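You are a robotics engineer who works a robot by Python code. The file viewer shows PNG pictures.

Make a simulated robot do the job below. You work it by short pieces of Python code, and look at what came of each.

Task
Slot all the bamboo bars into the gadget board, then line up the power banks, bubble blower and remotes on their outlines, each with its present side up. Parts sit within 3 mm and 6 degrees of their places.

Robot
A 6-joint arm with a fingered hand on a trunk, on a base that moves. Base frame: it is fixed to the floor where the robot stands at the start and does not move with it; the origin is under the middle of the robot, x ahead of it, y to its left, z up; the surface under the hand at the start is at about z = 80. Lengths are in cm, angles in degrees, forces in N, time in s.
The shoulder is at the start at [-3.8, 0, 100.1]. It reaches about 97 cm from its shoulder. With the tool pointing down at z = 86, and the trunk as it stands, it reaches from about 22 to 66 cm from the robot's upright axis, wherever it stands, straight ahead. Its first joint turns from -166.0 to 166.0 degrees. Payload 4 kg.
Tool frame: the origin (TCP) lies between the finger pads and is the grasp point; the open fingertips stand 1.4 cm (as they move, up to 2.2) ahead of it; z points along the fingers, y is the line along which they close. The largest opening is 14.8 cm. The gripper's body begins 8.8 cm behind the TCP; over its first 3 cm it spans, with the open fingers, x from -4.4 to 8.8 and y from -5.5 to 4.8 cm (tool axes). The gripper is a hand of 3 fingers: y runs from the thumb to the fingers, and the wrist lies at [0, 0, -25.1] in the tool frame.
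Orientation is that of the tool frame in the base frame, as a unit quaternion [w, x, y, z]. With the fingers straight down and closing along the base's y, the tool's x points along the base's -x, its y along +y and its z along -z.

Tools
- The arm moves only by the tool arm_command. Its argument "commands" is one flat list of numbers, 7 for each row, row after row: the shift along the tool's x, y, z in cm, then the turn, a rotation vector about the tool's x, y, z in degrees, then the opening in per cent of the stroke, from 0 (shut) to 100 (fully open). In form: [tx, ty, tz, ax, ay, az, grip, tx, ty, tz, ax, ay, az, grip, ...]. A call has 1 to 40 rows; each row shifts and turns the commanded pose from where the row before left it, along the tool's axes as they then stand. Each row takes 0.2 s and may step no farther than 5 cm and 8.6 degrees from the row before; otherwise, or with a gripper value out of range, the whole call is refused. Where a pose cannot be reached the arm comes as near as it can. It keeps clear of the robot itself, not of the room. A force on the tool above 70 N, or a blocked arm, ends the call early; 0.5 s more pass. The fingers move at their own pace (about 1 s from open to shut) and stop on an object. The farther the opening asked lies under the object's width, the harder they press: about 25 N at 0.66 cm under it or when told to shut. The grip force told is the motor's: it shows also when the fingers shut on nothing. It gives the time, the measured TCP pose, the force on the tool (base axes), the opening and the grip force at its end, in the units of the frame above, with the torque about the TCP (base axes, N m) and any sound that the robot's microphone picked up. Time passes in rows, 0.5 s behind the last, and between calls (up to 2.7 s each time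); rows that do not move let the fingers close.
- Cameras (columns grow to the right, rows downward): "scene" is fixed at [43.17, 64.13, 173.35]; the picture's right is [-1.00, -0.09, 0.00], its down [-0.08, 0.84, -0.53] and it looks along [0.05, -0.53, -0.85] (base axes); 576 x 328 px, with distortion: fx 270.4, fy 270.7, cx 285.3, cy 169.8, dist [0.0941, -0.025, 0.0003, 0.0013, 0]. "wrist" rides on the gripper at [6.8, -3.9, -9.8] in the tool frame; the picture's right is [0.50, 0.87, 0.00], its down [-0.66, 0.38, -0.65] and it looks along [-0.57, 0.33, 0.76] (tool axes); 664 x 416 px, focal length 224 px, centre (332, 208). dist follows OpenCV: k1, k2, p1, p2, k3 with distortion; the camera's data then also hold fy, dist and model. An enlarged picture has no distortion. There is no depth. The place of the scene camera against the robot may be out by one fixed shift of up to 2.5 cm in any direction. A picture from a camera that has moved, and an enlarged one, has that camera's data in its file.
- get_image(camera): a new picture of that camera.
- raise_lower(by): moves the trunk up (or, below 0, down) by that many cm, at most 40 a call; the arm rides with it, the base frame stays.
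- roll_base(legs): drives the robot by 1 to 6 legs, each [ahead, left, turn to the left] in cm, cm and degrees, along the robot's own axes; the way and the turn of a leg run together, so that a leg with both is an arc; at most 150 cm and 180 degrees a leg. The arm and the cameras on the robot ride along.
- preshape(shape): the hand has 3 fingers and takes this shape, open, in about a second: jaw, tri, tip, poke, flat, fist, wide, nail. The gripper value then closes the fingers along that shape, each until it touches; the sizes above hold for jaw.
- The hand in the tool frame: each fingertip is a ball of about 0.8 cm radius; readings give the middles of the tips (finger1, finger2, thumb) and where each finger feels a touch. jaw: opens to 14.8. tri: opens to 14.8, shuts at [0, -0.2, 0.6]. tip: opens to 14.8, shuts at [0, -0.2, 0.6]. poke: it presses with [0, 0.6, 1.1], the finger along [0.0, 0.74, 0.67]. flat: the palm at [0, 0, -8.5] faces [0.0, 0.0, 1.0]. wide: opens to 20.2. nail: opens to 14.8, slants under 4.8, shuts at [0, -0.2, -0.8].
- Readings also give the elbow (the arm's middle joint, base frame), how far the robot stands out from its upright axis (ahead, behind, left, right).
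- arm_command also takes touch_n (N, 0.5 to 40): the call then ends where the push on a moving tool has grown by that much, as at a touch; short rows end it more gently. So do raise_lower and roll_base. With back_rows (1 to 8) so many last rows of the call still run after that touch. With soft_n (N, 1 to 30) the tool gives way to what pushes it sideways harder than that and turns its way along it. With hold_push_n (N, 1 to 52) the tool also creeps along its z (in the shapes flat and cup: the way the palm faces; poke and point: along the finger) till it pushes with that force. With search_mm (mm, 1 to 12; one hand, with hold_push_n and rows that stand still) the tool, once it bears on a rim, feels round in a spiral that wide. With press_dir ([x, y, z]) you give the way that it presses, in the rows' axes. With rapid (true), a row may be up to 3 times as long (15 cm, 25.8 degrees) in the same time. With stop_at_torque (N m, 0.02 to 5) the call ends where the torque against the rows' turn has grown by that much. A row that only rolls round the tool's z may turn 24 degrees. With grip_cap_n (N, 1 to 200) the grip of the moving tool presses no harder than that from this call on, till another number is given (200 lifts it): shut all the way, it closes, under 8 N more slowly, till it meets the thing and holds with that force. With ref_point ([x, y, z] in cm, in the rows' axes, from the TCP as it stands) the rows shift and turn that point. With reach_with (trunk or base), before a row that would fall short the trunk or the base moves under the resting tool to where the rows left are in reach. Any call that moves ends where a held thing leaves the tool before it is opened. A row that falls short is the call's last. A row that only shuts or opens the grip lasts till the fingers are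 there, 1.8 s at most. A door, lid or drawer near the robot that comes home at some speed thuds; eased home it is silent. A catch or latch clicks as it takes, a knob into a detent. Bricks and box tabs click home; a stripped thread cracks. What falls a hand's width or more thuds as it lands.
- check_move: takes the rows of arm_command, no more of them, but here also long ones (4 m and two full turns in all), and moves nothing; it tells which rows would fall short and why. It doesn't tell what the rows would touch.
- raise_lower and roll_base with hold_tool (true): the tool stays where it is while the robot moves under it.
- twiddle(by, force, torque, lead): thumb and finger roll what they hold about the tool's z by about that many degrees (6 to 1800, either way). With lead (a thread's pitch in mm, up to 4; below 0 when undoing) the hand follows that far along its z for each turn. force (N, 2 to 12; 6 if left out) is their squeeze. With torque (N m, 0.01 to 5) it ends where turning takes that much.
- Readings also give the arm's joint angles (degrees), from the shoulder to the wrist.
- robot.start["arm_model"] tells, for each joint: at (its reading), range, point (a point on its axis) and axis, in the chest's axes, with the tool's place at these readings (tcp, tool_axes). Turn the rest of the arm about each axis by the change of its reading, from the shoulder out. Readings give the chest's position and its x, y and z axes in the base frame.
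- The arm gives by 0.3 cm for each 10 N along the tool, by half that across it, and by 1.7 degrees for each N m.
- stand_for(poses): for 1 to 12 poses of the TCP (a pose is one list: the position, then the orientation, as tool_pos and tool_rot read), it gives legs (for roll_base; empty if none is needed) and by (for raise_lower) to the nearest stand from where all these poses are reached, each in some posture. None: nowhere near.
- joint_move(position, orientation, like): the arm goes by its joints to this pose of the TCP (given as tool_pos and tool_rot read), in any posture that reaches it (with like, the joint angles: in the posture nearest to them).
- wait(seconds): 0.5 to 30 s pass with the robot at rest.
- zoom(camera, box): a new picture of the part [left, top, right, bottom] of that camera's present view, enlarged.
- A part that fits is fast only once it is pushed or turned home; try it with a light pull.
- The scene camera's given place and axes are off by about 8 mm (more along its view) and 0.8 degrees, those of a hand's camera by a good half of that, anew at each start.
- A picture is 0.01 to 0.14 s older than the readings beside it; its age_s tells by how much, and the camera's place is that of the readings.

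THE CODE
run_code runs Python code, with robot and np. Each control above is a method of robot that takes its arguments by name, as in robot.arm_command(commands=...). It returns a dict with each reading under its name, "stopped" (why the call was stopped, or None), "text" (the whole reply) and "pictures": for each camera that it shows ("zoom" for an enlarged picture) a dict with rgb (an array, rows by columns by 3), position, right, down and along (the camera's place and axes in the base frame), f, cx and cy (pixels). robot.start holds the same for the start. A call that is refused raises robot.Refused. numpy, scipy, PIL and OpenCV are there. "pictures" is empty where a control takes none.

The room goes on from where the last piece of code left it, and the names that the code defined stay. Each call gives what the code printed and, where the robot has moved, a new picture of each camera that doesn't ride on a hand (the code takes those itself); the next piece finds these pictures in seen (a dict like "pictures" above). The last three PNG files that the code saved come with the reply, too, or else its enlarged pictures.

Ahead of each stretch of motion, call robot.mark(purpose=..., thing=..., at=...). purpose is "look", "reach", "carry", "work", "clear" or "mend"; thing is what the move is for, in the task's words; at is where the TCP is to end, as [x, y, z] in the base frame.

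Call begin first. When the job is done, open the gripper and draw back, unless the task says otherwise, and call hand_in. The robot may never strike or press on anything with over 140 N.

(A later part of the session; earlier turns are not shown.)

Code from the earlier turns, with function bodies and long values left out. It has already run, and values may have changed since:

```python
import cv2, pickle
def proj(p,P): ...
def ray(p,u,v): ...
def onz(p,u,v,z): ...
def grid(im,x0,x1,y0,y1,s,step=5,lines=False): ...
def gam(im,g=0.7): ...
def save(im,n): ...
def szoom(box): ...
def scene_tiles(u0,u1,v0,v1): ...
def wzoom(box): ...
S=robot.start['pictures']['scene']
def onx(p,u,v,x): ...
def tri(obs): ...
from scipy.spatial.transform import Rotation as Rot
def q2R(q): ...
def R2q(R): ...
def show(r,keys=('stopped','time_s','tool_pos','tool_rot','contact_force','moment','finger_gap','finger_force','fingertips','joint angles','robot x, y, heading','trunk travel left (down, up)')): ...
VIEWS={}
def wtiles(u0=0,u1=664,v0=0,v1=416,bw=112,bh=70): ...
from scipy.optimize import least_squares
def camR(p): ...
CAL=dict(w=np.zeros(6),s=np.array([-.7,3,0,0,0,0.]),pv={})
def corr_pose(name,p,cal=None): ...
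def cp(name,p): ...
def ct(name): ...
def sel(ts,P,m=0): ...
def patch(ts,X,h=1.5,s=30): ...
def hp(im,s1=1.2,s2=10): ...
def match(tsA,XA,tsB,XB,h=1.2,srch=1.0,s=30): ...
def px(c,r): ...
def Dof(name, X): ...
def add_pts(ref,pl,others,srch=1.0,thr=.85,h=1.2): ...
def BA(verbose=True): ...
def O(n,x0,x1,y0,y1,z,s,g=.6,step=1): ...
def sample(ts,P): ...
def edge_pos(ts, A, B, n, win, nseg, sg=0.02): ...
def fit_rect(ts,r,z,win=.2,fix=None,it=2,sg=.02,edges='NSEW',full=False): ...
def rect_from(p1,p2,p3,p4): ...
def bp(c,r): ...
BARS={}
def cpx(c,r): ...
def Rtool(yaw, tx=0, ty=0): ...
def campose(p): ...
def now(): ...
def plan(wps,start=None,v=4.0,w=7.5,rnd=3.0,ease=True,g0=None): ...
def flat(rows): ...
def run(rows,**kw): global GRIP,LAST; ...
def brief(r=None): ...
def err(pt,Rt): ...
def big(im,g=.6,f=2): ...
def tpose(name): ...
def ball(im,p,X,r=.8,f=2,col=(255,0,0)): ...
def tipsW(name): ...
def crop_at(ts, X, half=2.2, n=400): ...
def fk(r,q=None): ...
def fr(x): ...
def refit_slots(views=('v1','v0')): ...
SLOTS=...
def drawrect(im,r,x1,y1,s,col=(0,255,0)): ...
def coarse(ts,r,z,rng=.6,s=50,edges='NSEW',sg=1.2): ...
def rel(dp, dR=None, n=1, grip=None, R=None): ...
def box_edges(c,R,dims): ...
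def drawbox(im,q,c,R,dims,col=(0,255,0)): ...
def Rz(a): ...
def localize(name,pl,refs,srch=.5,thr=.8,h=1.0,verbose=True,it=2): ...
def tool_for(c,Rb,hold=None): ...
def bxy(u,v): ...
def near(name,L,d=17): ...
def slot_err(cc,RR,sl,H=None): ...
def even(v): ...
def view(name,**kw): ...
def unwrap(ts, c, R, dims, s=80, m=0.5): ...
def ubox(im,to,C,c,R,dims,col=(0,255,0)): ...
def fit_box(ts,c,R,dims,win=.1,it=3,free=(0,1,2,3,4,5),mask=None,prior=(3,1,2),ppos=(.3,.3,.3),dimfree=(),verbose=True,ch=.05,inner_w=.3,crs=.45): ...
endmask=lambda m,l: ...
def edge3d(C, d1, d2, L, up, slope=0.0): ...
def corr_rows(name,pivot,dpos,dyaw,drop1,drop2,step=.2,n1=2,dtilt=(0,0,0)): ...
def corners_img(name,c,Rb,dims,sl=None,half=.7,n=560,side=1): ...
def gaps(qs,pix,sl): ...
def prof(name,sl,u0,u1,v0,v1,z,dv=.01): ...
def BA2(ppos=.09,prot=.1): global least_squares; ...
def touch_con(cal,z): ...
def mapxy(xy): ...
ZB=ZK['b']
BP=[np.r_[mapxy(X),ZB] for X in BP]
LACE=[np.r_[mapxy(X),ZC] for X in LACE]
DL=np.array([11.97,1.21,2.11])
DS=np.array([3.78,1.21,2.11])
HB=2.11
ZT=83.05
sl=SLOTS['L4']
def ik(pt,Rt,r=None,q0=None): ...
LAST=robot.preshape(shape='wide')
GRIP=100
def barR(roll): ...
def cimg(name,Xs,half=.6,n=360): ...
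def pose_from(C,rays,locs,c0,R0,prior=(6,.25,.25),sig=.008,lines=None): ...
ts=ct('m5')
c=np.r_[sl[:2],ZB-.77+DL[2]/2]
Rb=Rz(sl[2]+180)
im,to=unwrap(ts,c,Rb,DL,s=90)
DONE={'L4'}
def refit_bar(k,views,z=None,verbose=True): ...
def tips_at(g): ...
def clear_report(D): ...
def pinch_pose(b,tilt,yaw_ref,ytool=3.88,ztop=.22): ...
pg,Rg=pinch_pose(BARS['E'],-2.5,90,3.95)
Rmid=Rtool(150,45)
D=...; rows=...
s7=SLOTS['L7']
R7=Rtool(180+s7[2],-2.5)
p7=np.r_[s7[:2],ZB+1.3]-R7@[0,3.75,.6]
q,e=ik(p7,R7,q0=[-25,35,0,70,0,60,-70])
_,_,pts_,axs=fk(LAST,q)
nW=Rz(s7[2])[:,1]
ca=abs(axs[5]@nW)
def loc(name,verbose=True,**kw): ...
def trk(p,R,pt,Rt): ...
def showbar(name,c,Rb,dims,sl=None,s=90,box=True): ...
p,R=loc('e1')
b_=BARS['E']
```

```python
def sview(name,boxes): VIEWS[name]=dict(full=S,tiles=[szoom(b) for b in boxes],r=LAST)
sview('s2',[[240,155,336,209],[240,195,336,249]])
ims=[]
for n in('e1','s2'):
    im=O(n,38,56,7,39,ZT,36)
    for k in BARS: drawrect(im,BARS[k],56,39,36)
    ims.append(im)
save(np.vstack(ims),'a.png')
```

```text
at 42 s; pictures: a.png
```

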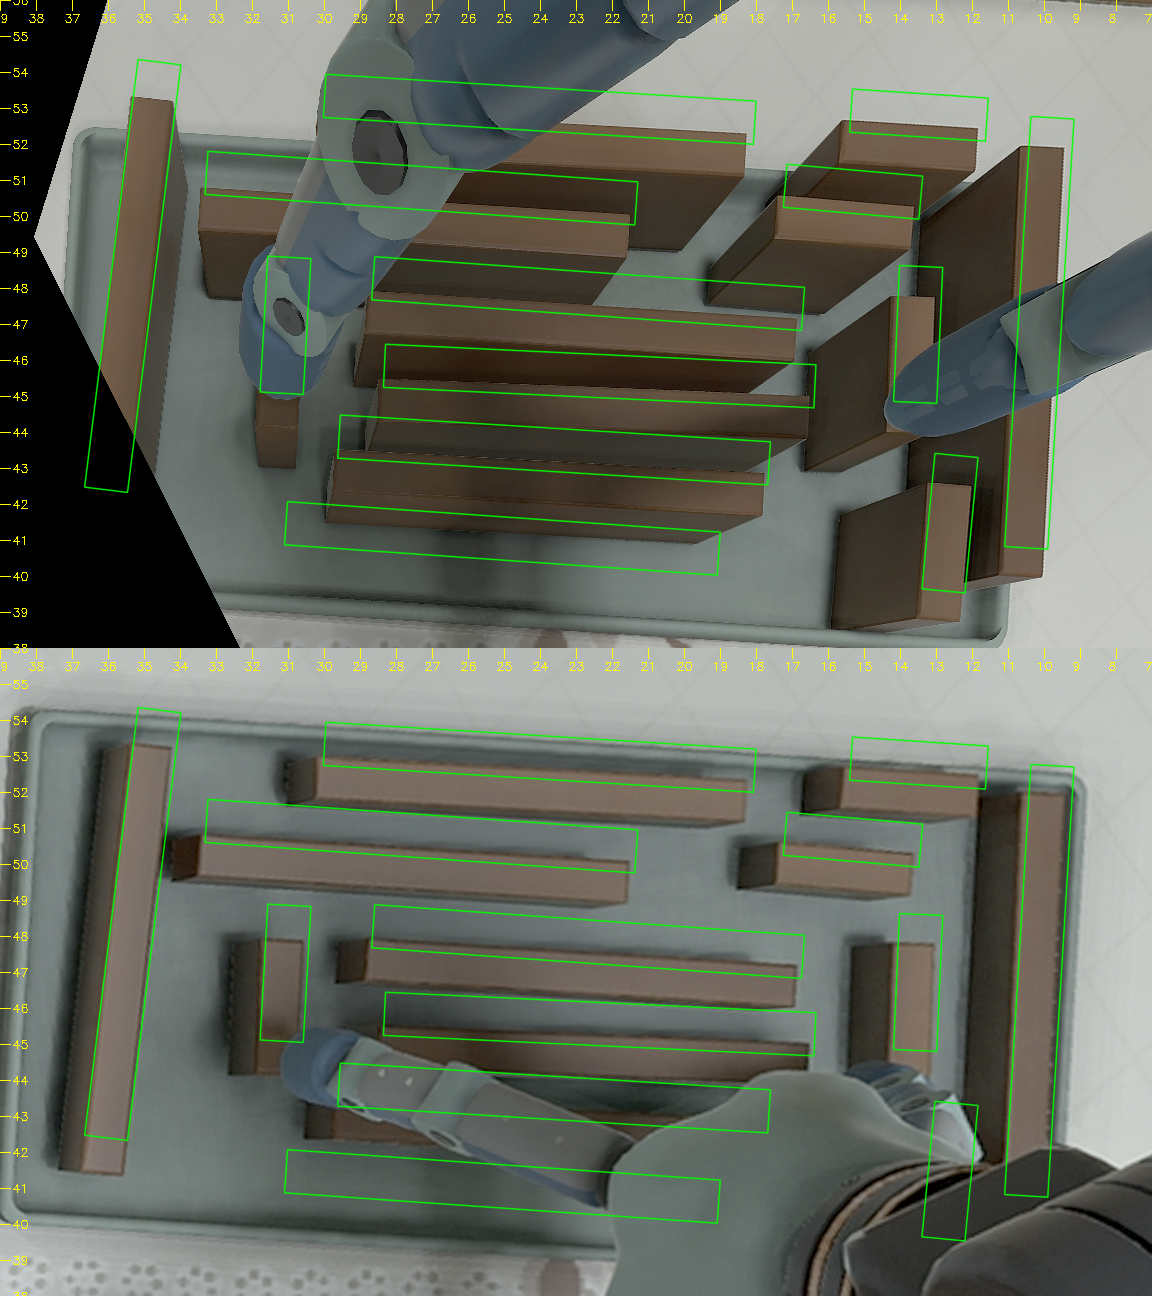

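```python
BARS.pop('F')
for k in BARS:
    b_=BARS[k]; b_[0]+=-.80-(b_[1]-10)*.008; b_[1]+=.24+(b_[0]-46)*.008; b_[2]+=.45
for it in range(2):
  for k in BARS:
    vs=('e1','s2') if k not in('E','s3','D','s1') else ('e1',)
    if k=='s1': vs=('s2',)
    BARS[k][:3]=refit_bar(k,vs,verbose=it==1)
ims=[]
for n in('e1','s2'):
    im=O(n,38,56,7,39,ZT,36)
    for k in BARS: drawrect(im,BARS[k],56,39,36)
    ims.append(im)
save(np.vstack(ims),'a.png')
for k in BARS: print(k,BARS[k][:3].round(2))
```

```text
A [[-0.05, -0.01, 0.17], [0.05, 0.01, -0.2]]
B [[-0.02, -0.0, 0.0], [0.03, 0.0, 0.0]]
C [[-0.02, 0.01, -0.13], [0.02, -0.01, 0.14]]
D [[-0.0, -0.0, 0.0]]
E [[-0.0, -0.0, -0.0]]
G [[-0.0, -0.01, -0.01], [0.0, 0.01, 0.01]]
H [[-0.02, -0.0, 0.13], [0.01, 0.0, -0.13]]
s1 [[-0.0, 0.0, -0.01]]
s2 [[0.0, 0.01, 0.15], [-0.0, -0.01, -0.07]]
s3 [[-0.0, 0.0, 0.02]]
s4 [[-0.03, 0.02, -0.34], [0.03, -0.02, 0.34]]
s5 [[-0.03, 0.02, -0.24], [0.03, -0.02, 0.21]]
A [52.03 24.25 87.26]
B [49.85 27.5  86.41]
C [46.96 22.84 86.4 ]
D [44.67 22.51 87.66]
E [42.61 23.76 86.78]
G [47.35 35.47 -6.49]
H [46.   10.32 -3.02]
s1 [46.03 31.23 -1.85]
s2 [45.89 13.68 -1.65]
s3 [40.68 12.74 -4.64]
s4 [52.   13.72 86.3 ]
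s5 [49.84 15.53 85.14]
at 42 s; pictures: a.png
```

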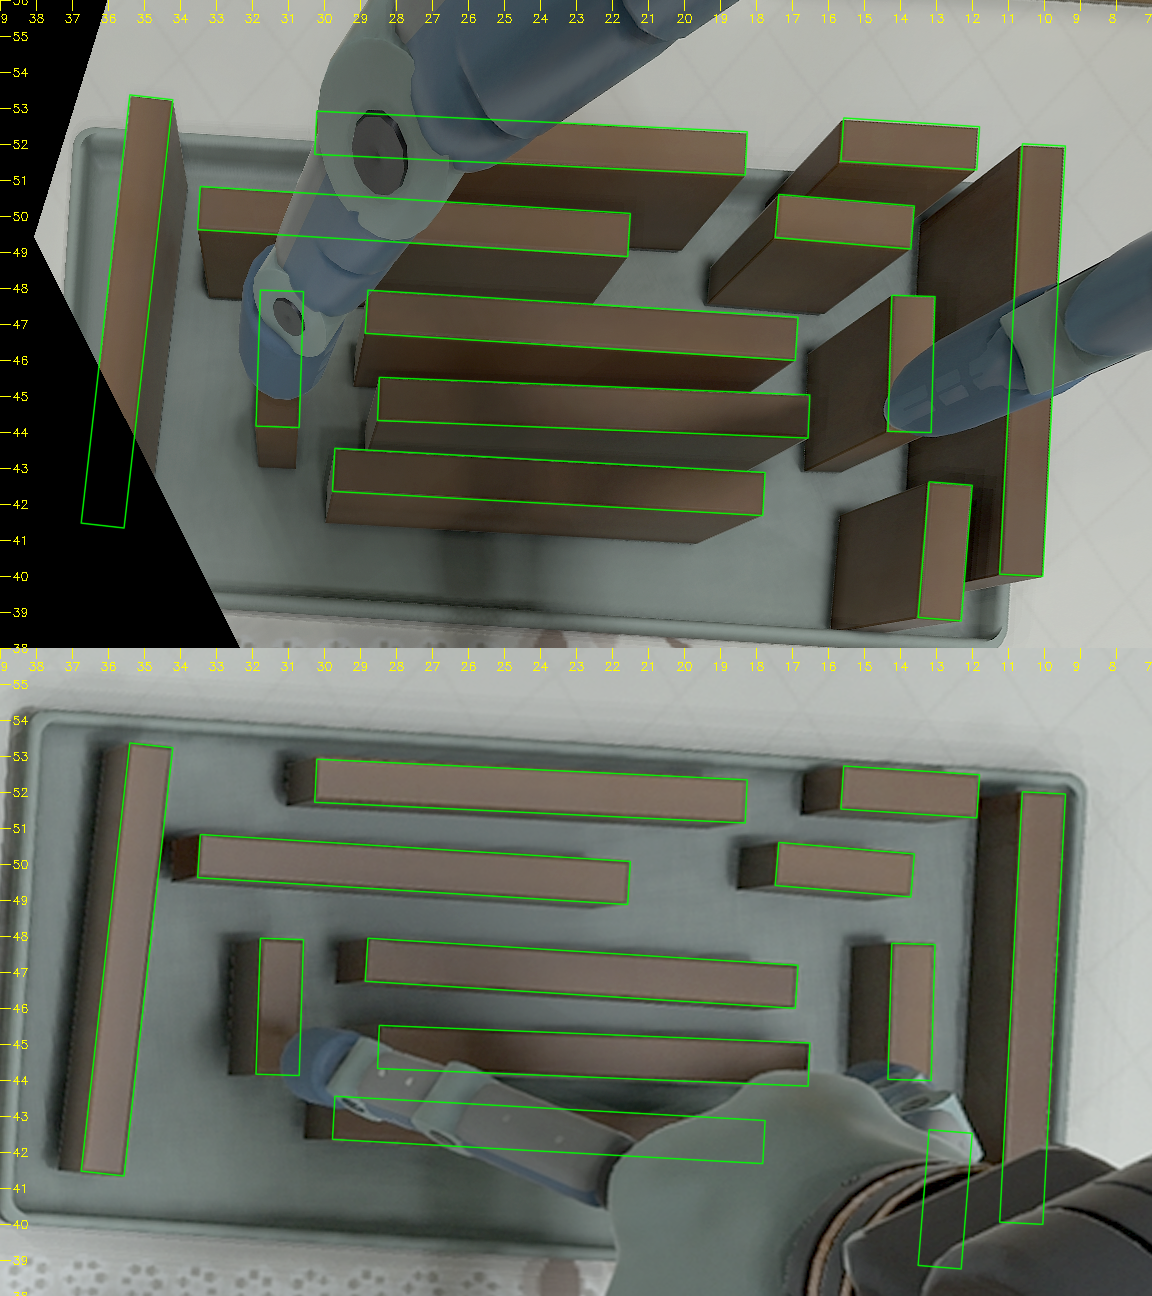

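```python
def descend_pinch(pg,Rg,start,g_open,g_shut,h1=1.45,touch=3):
    rows,D=plan([(pg+[0,0,h1],Rg,g_open,.6),(pg,Rg,g_open,.45)],start=start,rnd=1)
    run(rows,touch_n=touch)
    if LAST['stopped'] is not None: brief(); return False
    run([[0]*6+[g_shut]]); brief(); return True
pg,Rg=pinch_pose(BARS['E'],-2.5,90,4.12)
robot.mark(purpose='reach',thing='long bamboo bar',at=pg.round(1).tolist())
ok=descend_pinch(pg,Rg,(p,R),72.3,66)
p,R=loc('e2'); trk(p,R,pg,Rg)
b_=BARS['E']; c=np.r_[b_[:2],ZT-HB/2]; Rb=Rz(b_[2]); print('in tool',R.T@(c-p)); save(showbar('e2',c,Rb,DL),'a.png')
```

```text
t 44.9 stop None p [38.65 23.91 84.65] F [-0.2, 0.1, 0.7] M [0.02, 0.07, 0.0] gap 13.11 ff 0.0 tips [[6.14, 3.63, 0.68], [-6.19, 3.59, 0.65], [0.02, -7.37, 0.61]] {}
e2 n 9 corr [ 0.057  0.05  -0.033  0.038 -0.03  -0.055] rms 0.002
track [ 0.226 -0.024  1.524] [-0.16  0.04 -0.24]
in tool [0.03556546 3.79934393 2.78422501]
at 45 s; pictures: scene, a.png
```

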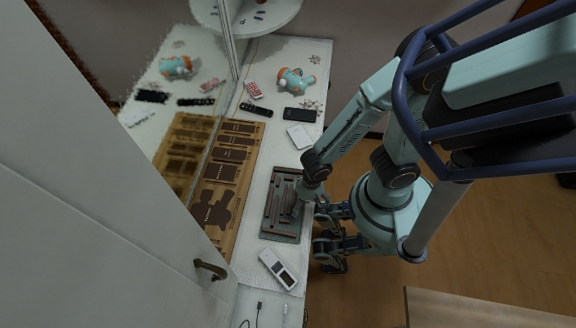

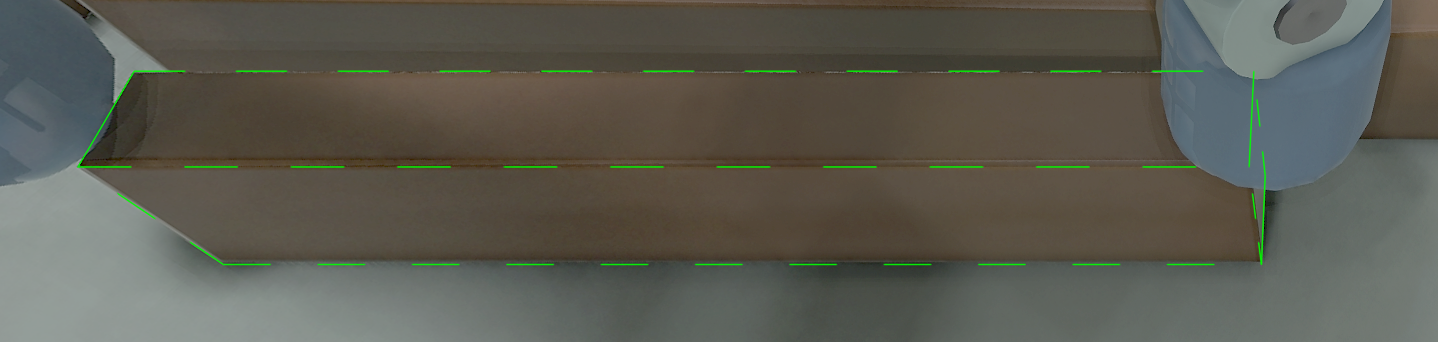

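```python
print(LAST['text'])
rows,D=plan([(pg,Rg,72.3,.45)],start=(p,R),ease=False)
print(robot.check_move(commands=flat(rows))['text'])
print(ik(pg,Rg))
```

```text
time_s: 44.9
tool_pos: [38.63, 23.87, 84.6]
tool_rot: [0.017, 0.728, 0.685, 0.014]
contact_force: [-0.2, 0.1, 0.7]
mean force: [-0.02, -0.18, 0.22]
moment: [0.02, 0.07, 0.0]
finger_gap: 13.11
finger_force: 0.0
shape: wide
fingertips: [[6.14, 3.63, 0.68], [-6.19, 3.59, 0.65], [0.02, -7.37, 0.61]]
joint angles: [-19.2, -8.3, 0.0, 146.6, -9.9, 29.1, 30.9]
elbow: [18.15, 15.58, 137.05]
joints allow a turn about the tool's z of: [140.0, -200.0]
trunk travel left (down, up): [-15.0, 16.7]
robot x, y, heading: [16.21, 15.99, -0.3]
stands out: [27.9, 31.6, 35.7, 26.0]
chest position: [9.41, 16.05, 100.55]
chest axes: [[0.9806, 0.0008, -0.196], [-0.0009, 1.0, 0.0], [0.196, 0.0002, 0.9806]]
would fall short: row 3 (row 3: joint 3 at its end (1 is at the shoulder); short by 0.5 cm and 0.0 degrees; the last pose is in reach with the trunk moved by -5.0 cm; with reach_with the robot looks for a place from which the rows are in reach)
fingertips at the last pose, as now bent (base frame): [[42.4, 29.9, 82.5], [41.7, 17.5, 82.5], [31.1, 24.3, 82.1]]
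(array([-19.16206875,  -6.03974569,   0.        , 147.60816872,
       -10.66589396,  25.80038685,  31.5425344 ]), np.float64(3.510244193961659e-11))
at 45 s; pictures: scene
```

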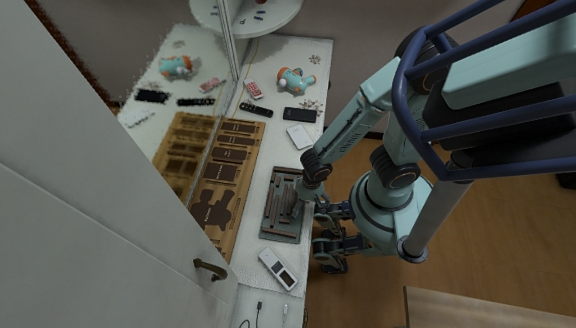

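```python
robot.mark(purpose='mend',thing='long bamboo bar',at=pg.round(1).tolist())
run(rel([0,0,.5],None,1,72.3,R=R))
LAST=robot.roll_base(legs=[[-2.5,0,0]],hold_tool=True); brief(); print(LAST['joint angles'],LAST['robot x, y, heading'])
p,R=loc('e3'); trk(p,R,pg,Rg); print(refit_bar('E',['e3']))
rows,D=plan([(pg+[0,0,1.45],Rg,72.3,.6),(pg,Rg,72.3,.45)],start=(p,R),rnd=1); print(robot.check_move(commands=flat(rows))['text'])
print(ik(p7,R7,q0=[-25,35,0,70,0,60,-70]))
```

```text
t 47.1 stop None p [38.8  23.86 85.18] F [0.6, -0.3, -1.3] M [-0.04, 0.03, 0.01] gap 14.61 ff 0.0 tips [[6.96, 4.14, 0.6], [-7.05, 3.94, 0.57], [-0.02, -8.1, 0.65]] {}
[-17.6, -6.1, 0.0, 142.3, -8.7, 31.0, 28.0] [13.59, 16.02, 0.0]
e3 n 8 corr [-0.009  0.134 -0.055  0.009  0.017  0.031] rms 0.003
track [0.31  0.009 2.037] [-0.17 -0.02 -0.24]
E [[0.02, 0.01, -0.0]]
[42.631251   23.76150421 86.78013369]
every row is in reach
fingertips at the last pose, as now bent (base frame): [[43.0, 30.6, 82.6], [42.1, 16.7, 82.6], [30.4, 24.3, 82.1]]
(array([-25.53452775,  54.06929758,   0.        ,  38.84994718,
        -2.74141776,  75.65578392, -60.42784766]), np.float64(1.5631940186722204e-13))
at 47 s; pictures: scene, 1170_zoom.png, 1171_zoom.png, 1172_zoom.png
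```

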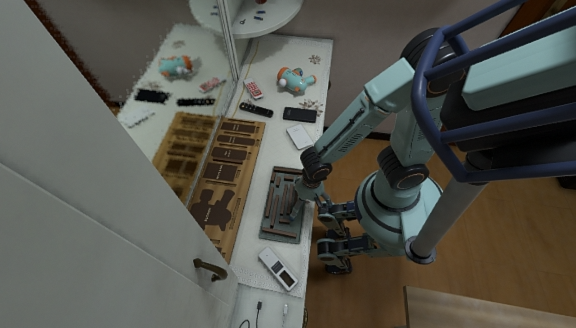

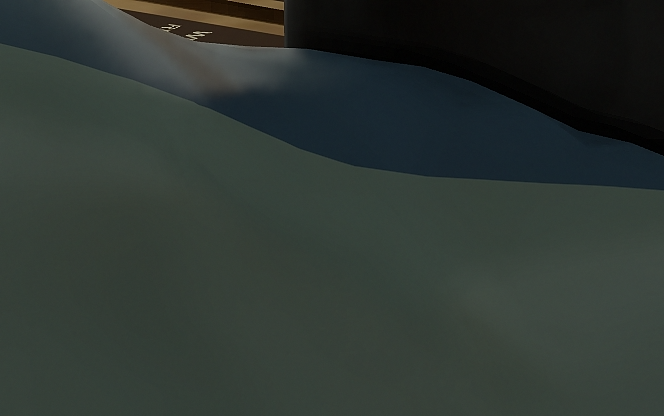

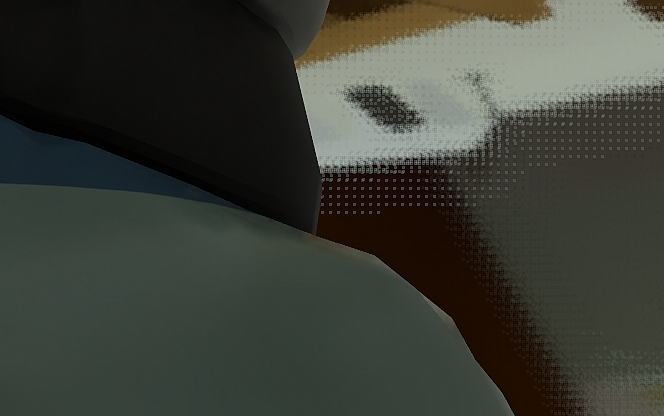

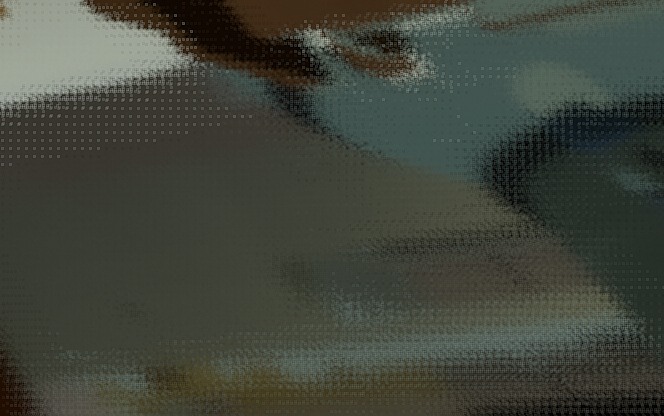

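```python
_wt=wtiles
def wtiles(u0=0,u1=664,v0=0,v1=340,bw=112,bh=70): return _wt(u0,u1,v0,v1,bw,bh)
def run(rows,**kw):
    global LAST,GRIP
    LAST=robot.arm_command(commands=flat(rows),**kw); GRIP=rows[-1][6]
    extra=[l for l in LAST['text'].split('\n') if not any(l.startswith(k) for k in('time_s','tool_','contact_f','mean f','moment','finger','shape','joint','elbow','trunk tr','robot x','stands','chest','touch:'))]
    if extra: print('>>',extra)
    LAST['extra']=extra
    return LAST
def descend_pinch(pg,Rg,start,g_open,g_shut,h1=1.45,touch=3):
    rows,D=plan([(pg+[0,0,h1],Rg,g_open,.6),(pg,Rg,g_open,.45)],start=start,rnd=1)
    run(rows,touch_n=touch)
    if LAST['stopped'] is not None or abs(LAST['tool_pos'][2]-pg[2])>.35: brief(); return False
    run([[0]*6+[g_shut]]); brief(); return True
robot.mark(purpose='reach',thing='long bamboo bar',at=pg.round(1).tolist())
ok=descend_pinch(pg,Rg,(p,R),72.3,66)
p,R=loc('e4'); trk(p,R,pg,Rg)
b_=BARS['E']; c=np.r_[b_[:2],ZT-HB/2]; Rb=Rz(b_[2]); print('in tool',R.T@(c-p)); save(showbar('e4',c,Rb,DL),'a.png')
```

```text
t 50.1 stop None p [38.4  24.03 83.04] F [-1.1, -0.7, -0.2] M [0.0, 0.01, 0.01] gap 13.15 ff 0.0 tips [[6.62, 3.74, 0.53], [-6.73, 3.72, 0.48], [0.01, -7.36, 0.55]] {'touch': [[5.97, 3.86, 0.26], [-5.91, 3.87, 0.31], None]}
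e4 n 9 corr [ 0.082 -0.051 -0.01  -0.048 -0.036  0.063] rms 0.003
track [ 0.021 -0.015 -0.049] [-0.16 -0.02 -0.26]
in tool [0.03518497 4.07048265 1.22674237]
at 50 s; pictures: scene, a.png
```

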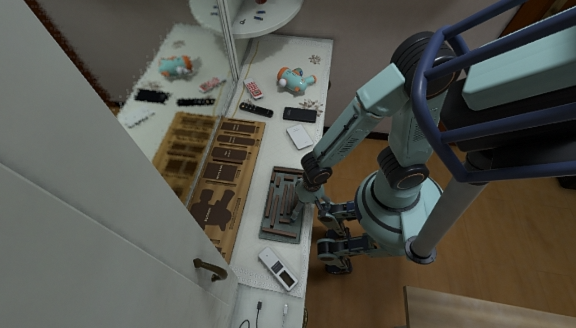

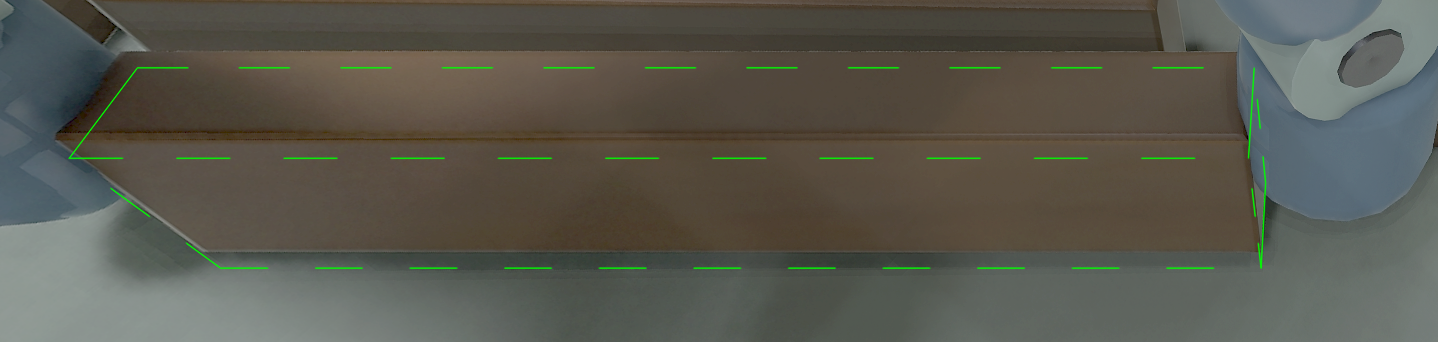

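```python
HOLD=(R.T@(c-p)+[0,-.15,-.1],R.T@Rb,DL)
sl=SLOTS['L7']; Rs=Rz(sl[2]); Rb=Rz(sl[2]+180)
pt,Rt=tool_for(np.r_[sl[:2],ZB+HB/2+1.0]+Rs@[-.1,-.6,0],Rb)
robot.mark(purpose='carry',thing='long bamboo bar',at=(pt+[0,.6,-1.5]).round(1).tolist())
rows,D=plan([(p+[0,0,1.2],R,66,.7),(p+[.3,0,4.2],R,66,1.6),(pt+[-1.5,-2.5,2.8],Rt,66),(pt,Rt,66,1.5)],start=(p,R),rnd=2)
r=robot.check_move(commands=flat(rows)); print(len(rows),r['text'])
if 'every row' in r['text']:
    run(rows); brief()
    p,R=loc('e5'); trk(p,R,pt,Rt)
    c=p+R@HOLD[0]; Rb=R@HOLD[1]; save(showbar('e5',c,Rb,DL,sl),'a.png'); save(big(VIEWS['e5']['full']['rgb'],.5),'b.png')
```

```text
20 every row is in reach
fingertips at the last pose, as now bent (base frame): [[66.9, 49.9, 84.6], [80.3, 49.0, 84.7], [72.8, 38.0, 83.9]]
t 54.9 stop None p [73.34 45.59 84.83] F [0.0, 0.9, 0.6] M [-0.01, -0.02, -0.01] gap 13.35 ff 0.0 tips [[6.57, 3.75, 0.47], [-6.47, 3.84, 0.6], [-0.07, -7.44, 0.55]] {'touch': [[5.98, 3.63, 0.43], [-6.0, 3.82, 0.44], None]}
e5 n 6 corr [ 0.089 -0.067 -0.022 -0.019 -0.01  -0.002] rms 0.007
track [-0.038  0.091 -0.049] [0.01 0.16 0.25]
at 55 s; pictures: scene, a.png, b.png
```

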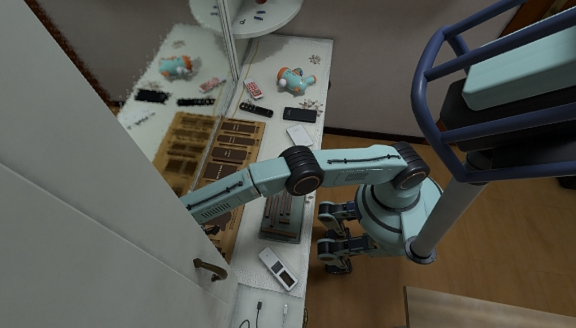

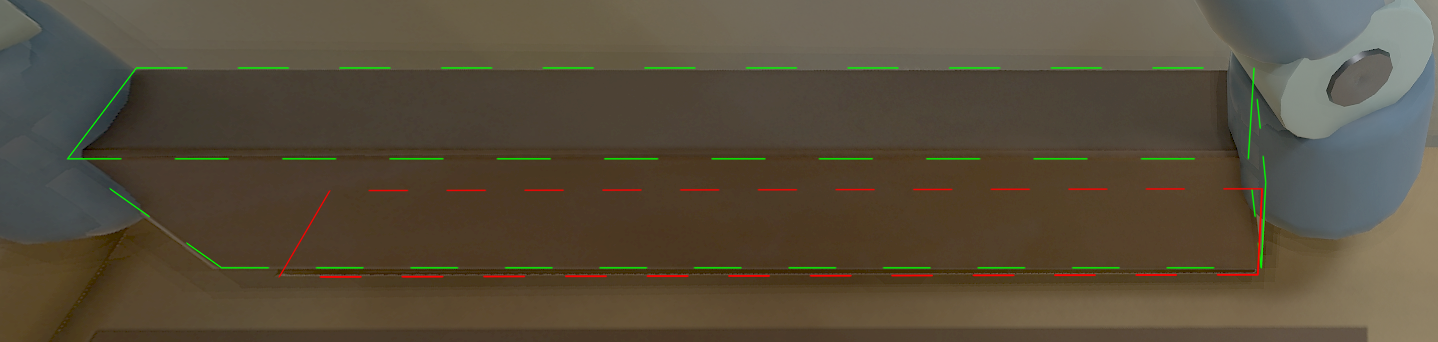

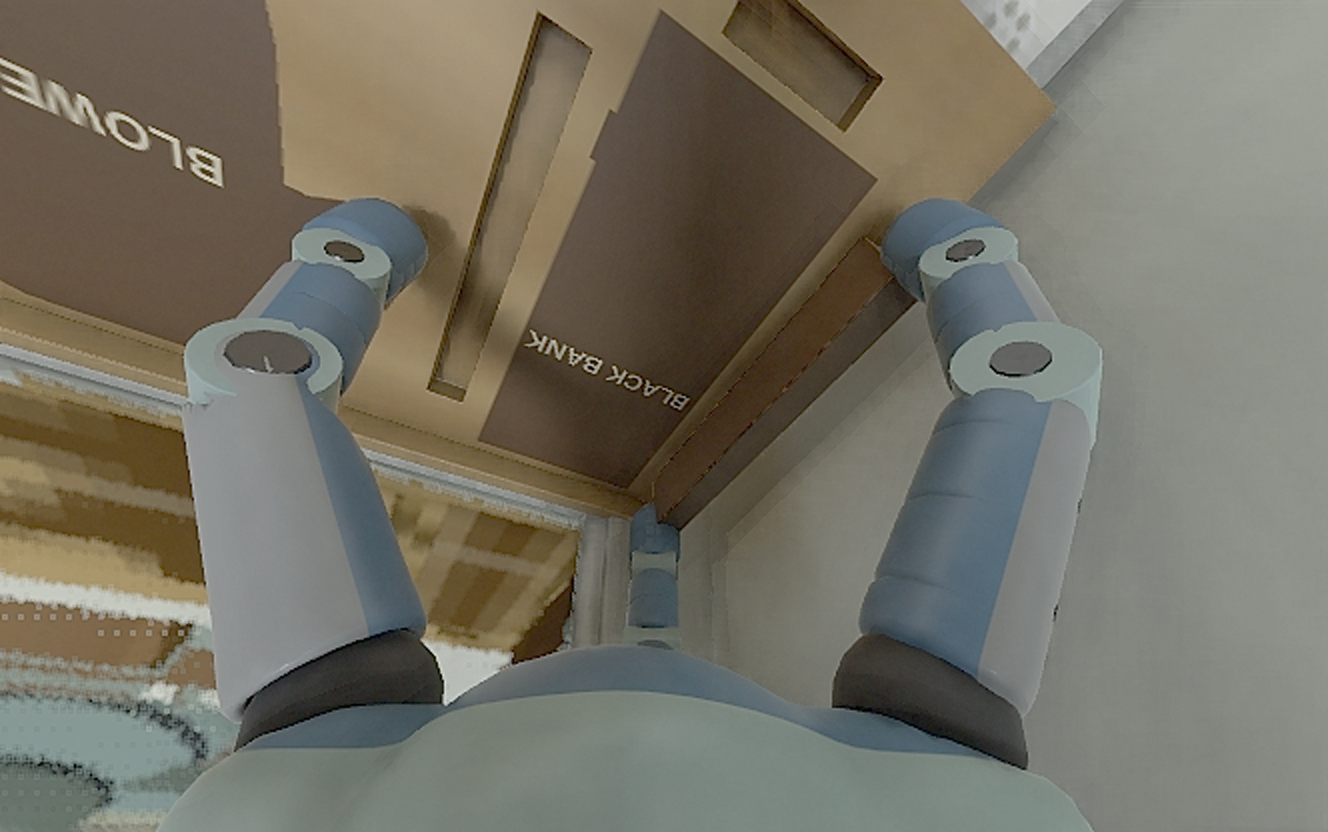

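```python
def meas_img(name,c,Rb,dims,sl,half=.5,n=340):
    Rs=Rz(sl[2]); sgn=np.sign(Rb[:,0]@Rs[:,0])
    Xs=[c+Rb@[sx*dims[0]/2,.6,-dims[2]/2] for sx in(-1,1)]+[np.r_[sl[:2],ZB]+sgn*(Rs@[sx*sl[3]/2,.65,0]) for sx in(-1,1)]
    im,qs=cimg(name,Xs,half,n)
    for i in range(4):
        for t in range(0,n,20):
            L=8 if t%100==0 else 3; cv2.line(im,(i*n+t,0),(i*n+t,L),(0,255,255),1); cv2.line(im,(i*n,t),(i*n+L,t),(0,255,255),1)
    return im,qs
def top_line(name,c,Rb,dims,win=.25):
    ts=ct(name); C=ts[0]['position']; a=c+Rb@[-dims[0]*.36,-dims[1]/2,dims[2]/2]; b=c+Rb@[dims[0]*.36,-dims[1]/2,dims[2]/2]
    nn=np.cross(b-a,a-C); nn/=np.linalg.norm(nn); nn*=np.sign(nn@(Rb@[0,-1,1]))
    t,o,g=edge_pos(sel(ts,[a,b,(a+b)/2],100),a,b,nn,win,10,.012); k=np.abs(o-np.median(o))<.04
    return [(lambda d:d/np.linalg.norm(d))(a+(b-a)*ti+nn*oi-C) for ti,oi in zip(t[k],o[k])]
def bar_pose(name,qs,pix,c0,R0,dims,prior=(6,.25,.6),top=True):
    C=ct(name)[0]['position']; rays=[ray(q,u+.5,v+.5) for q,(u,v) in zip(qs,pix)]; hh=dims/2-.012; locs=[hh*[-1,1,-1],hh*[1,1,-1]]
    tl=top_line(name,c0,R0,dims) if top else []
    def pose(x): return c0+x[:3],R0@Rot.from_rotvec(np.radians(x[3:])).as_matrix()
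    def f(x):
        c_,R_=pose(x); r=[np.cross(c_+R_@l-C,d)/.008 for d,l in zip(rays,locs)]; a=c_+R_@(hh*[0,-1,1])
        for d in tl: n=np.cross(R_[:,0],d); r.append([n@(a-C)/np.linalg.norm(n)/.04])
        return np.concatenate(r+[x[3:]/np.array(prior),x[:3]/.3])
    s=least_squares(f,np.zeros(6)); print('res',np.abs(s.fun[:-6]).max().round(1),'ntop',len(tl)); return pose(s.x)
def slot_off(qs,pix,sl,sgn):
    Rs=Rz(sl[2]); return np.array([(Rs.T@(onz(q,u+.5,v+.5,ZB)-np.r_[sl[:2],ZB]))[:2]-sgn*np.array([sx*sl[3]/2,.66]) for q,(u,v),sx in zip(qs[2:],pix,(-1,1))])
im,qs=meas_img('e5',c,Rb,DL,sl); save(im,'a.png')
for k in('L6','S5'): print(k,(fit_rect(ct('e5'),SLOTS[k],ZB,.12)[0]-SLOTS[k]).round(3))
```

```text
L6 [ 0.032  0.063 -0.055 -0.005  0.006]
S5 [ 0.033  0.046 -0.035 -0.014  0.001]
at 55 s; pictures: a.png
```

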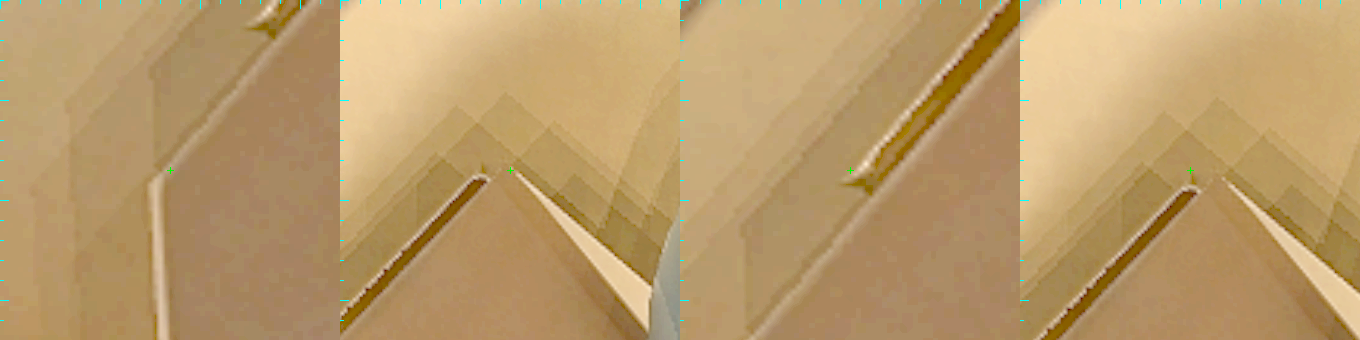

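```python
cc,RR=bar_pose('e5',qs,[(150,180),(163,163)],c,Rb,DL)
so=slot_off(qs,[(178,180),(171,182)],sl,-1); print('slot off',so.round(3))
e,ro=slot_err(cc,RR,sl,HB); print('in tool',(R.T@(cc-p)).round(3),e.round(3),ro.round(2))
save(showbar('e5',cc,RR,DL,sl),'a.png')
```

```text
res 0.1 ntop 10
slot off [[0.03  0.056]
 [0.025 0.043]]
in tool [0.057 3.843 1.048] [-0.189 -0.606  1.026] [-0.77  0.14  0.27]
at 55 s; pictures: a.png
```

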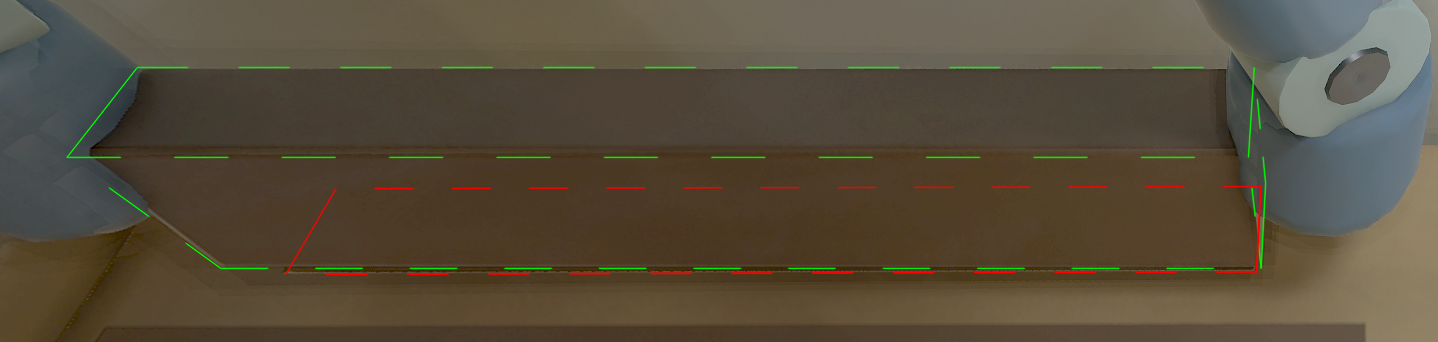

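```python
def insert(name,cc,RR,sl,so,dims,depth=.6,droll=0,n1=2,h=.4,dyaw0=0,touch=2.5):
    global HOLD
    p,R=tpose(name); HOLD=(R.T@(cc-p),R.T@RR,dims); Rs=Rz(sl[2]); e,ro=slot_err(cc,RR,sl,dims[2])
    rows,pe,Re=corr_rows(name,cc-RR[:,2]*dims[2]/2,Rs@[so[0]-e[0],so[1]-e[1],0],dyaw0-ro[2],e[2]-h,h+depth,n1=n1,dtilt=droll*Rs[:,0]-(ro[1]*Rs[:,1] if abs(ro[1])>.3 else 0))
    run(rows,touch_n=touch); brief(); return pe,Re
def check(name,sl,pe,Re):
    p,R=loc(name); trk(p,R,pe,Re); c=p+R@HOLD[0]; Rb=R@HOLD[1]; print('foot',[a.round(3) for a in slot_err(c,Rb,sl,HOLD[2][2])])
    im,qs=meas_img(name,c,Rb,HOLD[2],sl); b=showbar(name,c,Rb,HOLD[2],sl,s=im.shape[1]/(HOLD[2][0]+4) if HOLD[2][0]>5 else 110,box=False)
    W=max(im.shape[1],b.shape[1]); save(np.vstack([np.pad(x,((0,0),(0,W-x.shape[1]),(0,0))) for x in(b,im)]),'a.png'); return p,R,c,Rb,qs
pe,Re=insert('e5',cc,RR,sl,so.mean(0),DL,depth=.5,droll=-.5,n1=3)
p,R,c,Rb,qs=check('e6',sl,pe,Re)
```

```text
>> ["stopped in row 8: the force on the tool changed by as much as was asked; the commanded pose now lies on the row's line, as far along as the tool got"]
t 57.4 stop stopped in row 8: the force on the tool changed by as much as was asked; the commanded pose now lies on the row's line, as far along as the tool got p [73.64 46.16 83.51] F [0.0, -1.0, 1.0] M [-0.09, 0.0, -0.01] gap 13.38 ff 0.1 tips [[6.47, 3.69, 0.59], [-6.47, 3.61, 0.67], [-0.07, -7.44, 0.55]] {'touch': [[6.0, 3.71, 0.42], [-6.0, 3.64, 0.36], [-0.01, -7.97, 1.29]]}
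e6 n 5 corr [ 0.057  0.029 -0.019  0.024  0.03   0.02 ] rms 0.005
track [0.012 0.02  0.169] [-0.08  0.03 -0.14]
foot [array([ 0.046,  0.068, -0.336]), array([-1.35 ,  0.171, -0.139])]
at 57 s; pictures: scene, a.png
```

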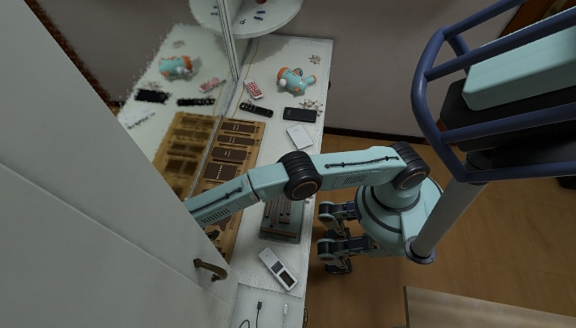

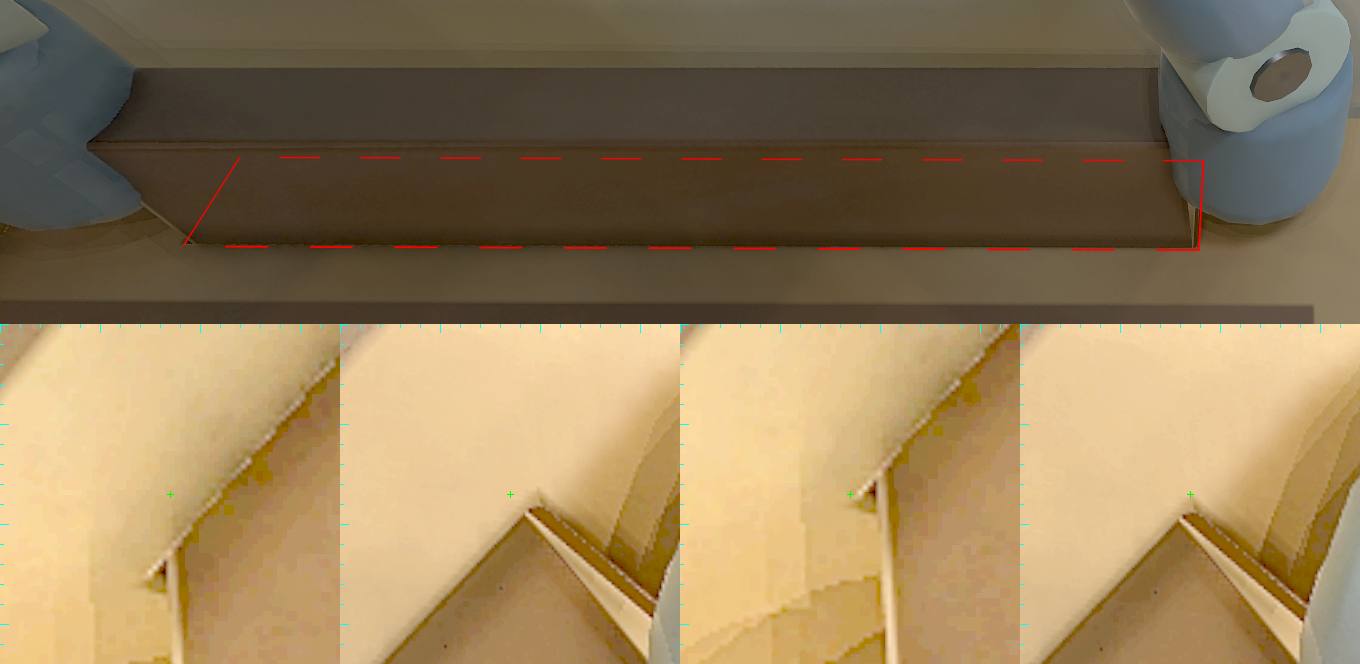

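```python
def seated(name,sl,dims=None,flip=180):
    dims=DL if dims is None else dims
    return showbar(name,np.r_[sl[:2],ZB-.79+HB/2],Rz(sl[2]+flip),dims,sl,s=80)
robot.mark(purpose='clear',thing='long bamboo bar',at=(p+[-.2,-.5,.1]).round(1).tolist())
run(rel(Rs@[0,-.25,.1],None,1,73,R=R)+rel(Rs@[-.2,-.25,0],None,1,77,R=R)+[[0]*6+[77]]); brief()
p,R=loc('e7'); save(seated('e7',sl),'a.png')
```

```text
t 58.4 stop None p [73.36 45.68 83.55] F [-0.1, -0.7, -0.3] M [-0.02, 0.0, -0.03] gap 14.65 ff 0.2 tips [[6.59, 4.53, 0.58], [-6.79, 4.37, 0.63], [0.02, -8.57, 0.43]] {'touch': [None, [-6.07, 4.46, 0.18], None]}
e7 n 4 corr [ 0.119  0.063  0.018  0.007  0.01  -0.002] rms 0.005
at 59 s; pictures: scene, a.png
```

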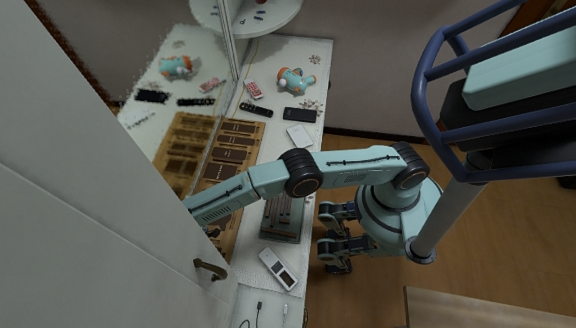

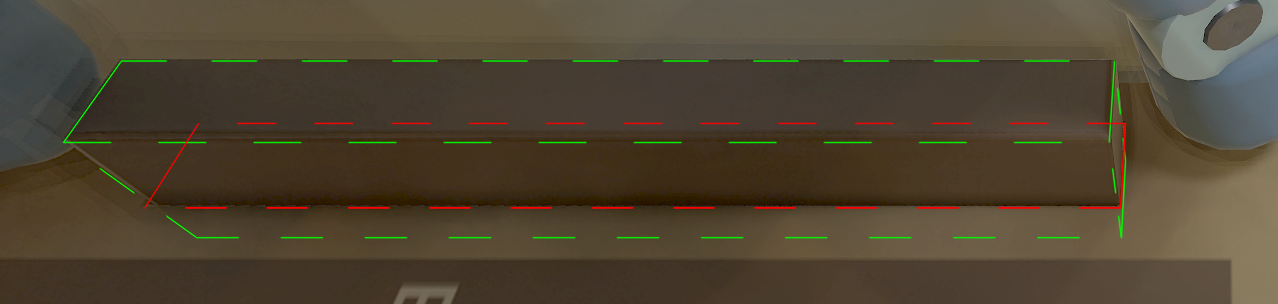

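```python
DONE.add('L7')
def go(rows,**kw):
    r=robot.check_move(commands=flat(rows))
    if 'every row' not in r['text']: print(r['text']); raise RuntimeError('not in reach')
    return run(rows,**kw)
def to_bar(k,start,tilt,yaw_ref,g_open,name,via=None,ytool=3.95,up=(0,0,2.6),pose=None):
    pg,Rg=(pose or pinch_pose)(BARS[k],tilt,yaw_ref,ytool); p,R=start
    robot.mark(purpose='reach',thing=('short' if k[0]=='s' else 'long')+' bamboo bar',at=pg.round(1).tolist())
    up=np.array(up,float)
    wps=[(p+up*.5,R,GRIP,.8),(p+up*1.5,R,GRIP,1.6)]+(via or [])+[(pg+[0,0,4.2],Rg,g_open),(pg+[0,0,2.4],Rg,g_open,1.6)]
    rows,D=plan(wps,start=start,rnd=2); go(rows); brief()
    p,R=loc(name); trk(p,R,pg+[0,0,2.4],Rg)
    nb=refit_bar(k,[name]); ok=np.abs(nb[:2]-BARS[k][:2]).max()<.1 and abs(nb[2]-BARS[k][2])<(.5 if k[0]!='s' else 1.5)
    b_=BARS[k]; save(showbar(name,np.r_[b_[:2],ZT-HB/2],Rz(b_[2]),DL if k[0]!='s' else DS),'p.png')
    if ok: BARS[k][:3]=(nb+BARS[k][:3])/2
    return p,R,ok
p,R,ok=to_bar('G',(p,R),10,180,74,'f1',up=(-.1,-.35,2.6)); print(ok)
```

```text
t 61.7 stop None p [46.78 31.42 86.49] F [-0.7, -0.2, 0.0] M [0.02, 0.01, -0.02] gap 14.83 ff 0.1 tips [[7.18, 4.13, 0.59], [-7.21, 4.19, 0.66], [0.01, -8.29, 0.62]] {}
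too few 1
track [-0.136 -0.287  0.145] [-0.    0.13  0.18]
G [[-0.07, 0.02, 0.33]]
True
at 62 s; pictures: scene, p.png
```

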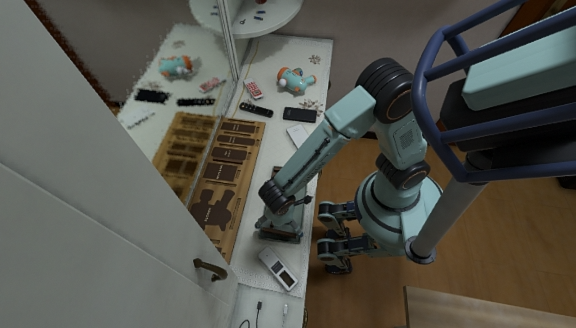

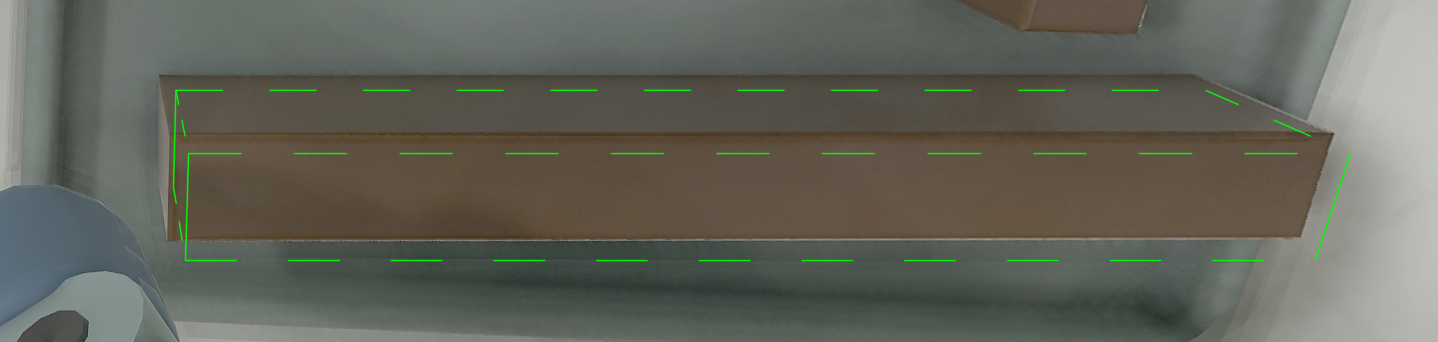

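```python
def set_pose(name,p,R):
    p0,R0=campose(VIEWS[name]['full']); C=np.array(VIEWS[name]['full']['position']); dR=R@R0.T
    CAL['pv'][name]=np.r_[p-C-dR@(p0-C),np.degrees(Rot.from_matrix(dR).as_rotvec())]
def snap(name,k,pt,Rt,wc=.55):
    p0,R0=campose(VIEWS[name]['full']); p1=np.array(VIEWS[name]['r']['tool_pos']); pr=(p0+p1)/2
    p=wc*pt+(1-wc)*pr; set_pose(name,p,R0); b_=BARS[k]; dims=DL if k[0]!='s' else DS; ts=ct(name)
    c2,R2,_=fit_box(ts,[b_[0],b_[1],ZT-HB/2],Rz(b_[2]),dims,free=(0,1,5),verbose=False,crs=.35,ch=.035,inner_w=1,win=.12)
    C=ts[0]['position']; c2=C+(c2-C)*(ZT-HB/2-C[2])/(c2[2]-C[2])
    c2,R2,_=fit_box(ts,c2,R2,dims,free=(0,1,5),verbose=True,crs=0,ch=.035,inner_w=1,win=.12)
    d=np.r_[b_[:2]-c2[:2],0]; dyaw=b_[2]-Rot.from_matrix(R2).as_euler('ZYX',degrees=True)[0]; print('snap',d.round(3),round(dyaw,2),'z read',(pr[2]-pt[2]).round(2))
    dR=Rz(dyaw*(1 if k[0]!='s' else .3)); set_pose(name,c2+d+dR@(p-c2),dR@R0)
    save(showbar(name,np.r_[b_[:2],ZT-HB/2],Rz(b_[2]+180*np.round((np.degrees(np.arctan2(Rt[1,0],Rt[0,0]))-b_[2])/180)),dims,s=80),'p.png')
    return tpose(name)+(np.abs(d).max()<.25 and abs(dyaw)<(.8 if k[0]!='s' else 2),)
BARS['G'][:3]=[47.35,35.47,-6.49]
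pg,Rg=pinch_pose(BARS['G'],10,180,3.95)
p,R,ok=snap('f1','G',pg+[0,0,2.4],Rg); trk(p,R,pg+[0,0,2.4],Rg); print(ok)
```

```text
edges {(0, -1, -1): '17/17', (0, -1, 1): '10/17', (0, 1, 1): '0/17', (1, -1, -1): '4/4', (1, 1, 1): '0/4', (2, -1, 1): '2/4', (2, 1, -1): '2/4'}
snap [0.165 0.008 0.   ] 0.02 z read 0.08
track [ 0.092 -0.08   0.038] [-0.    0.13  0.19]
True
at 62 s; pictures: p.png
```

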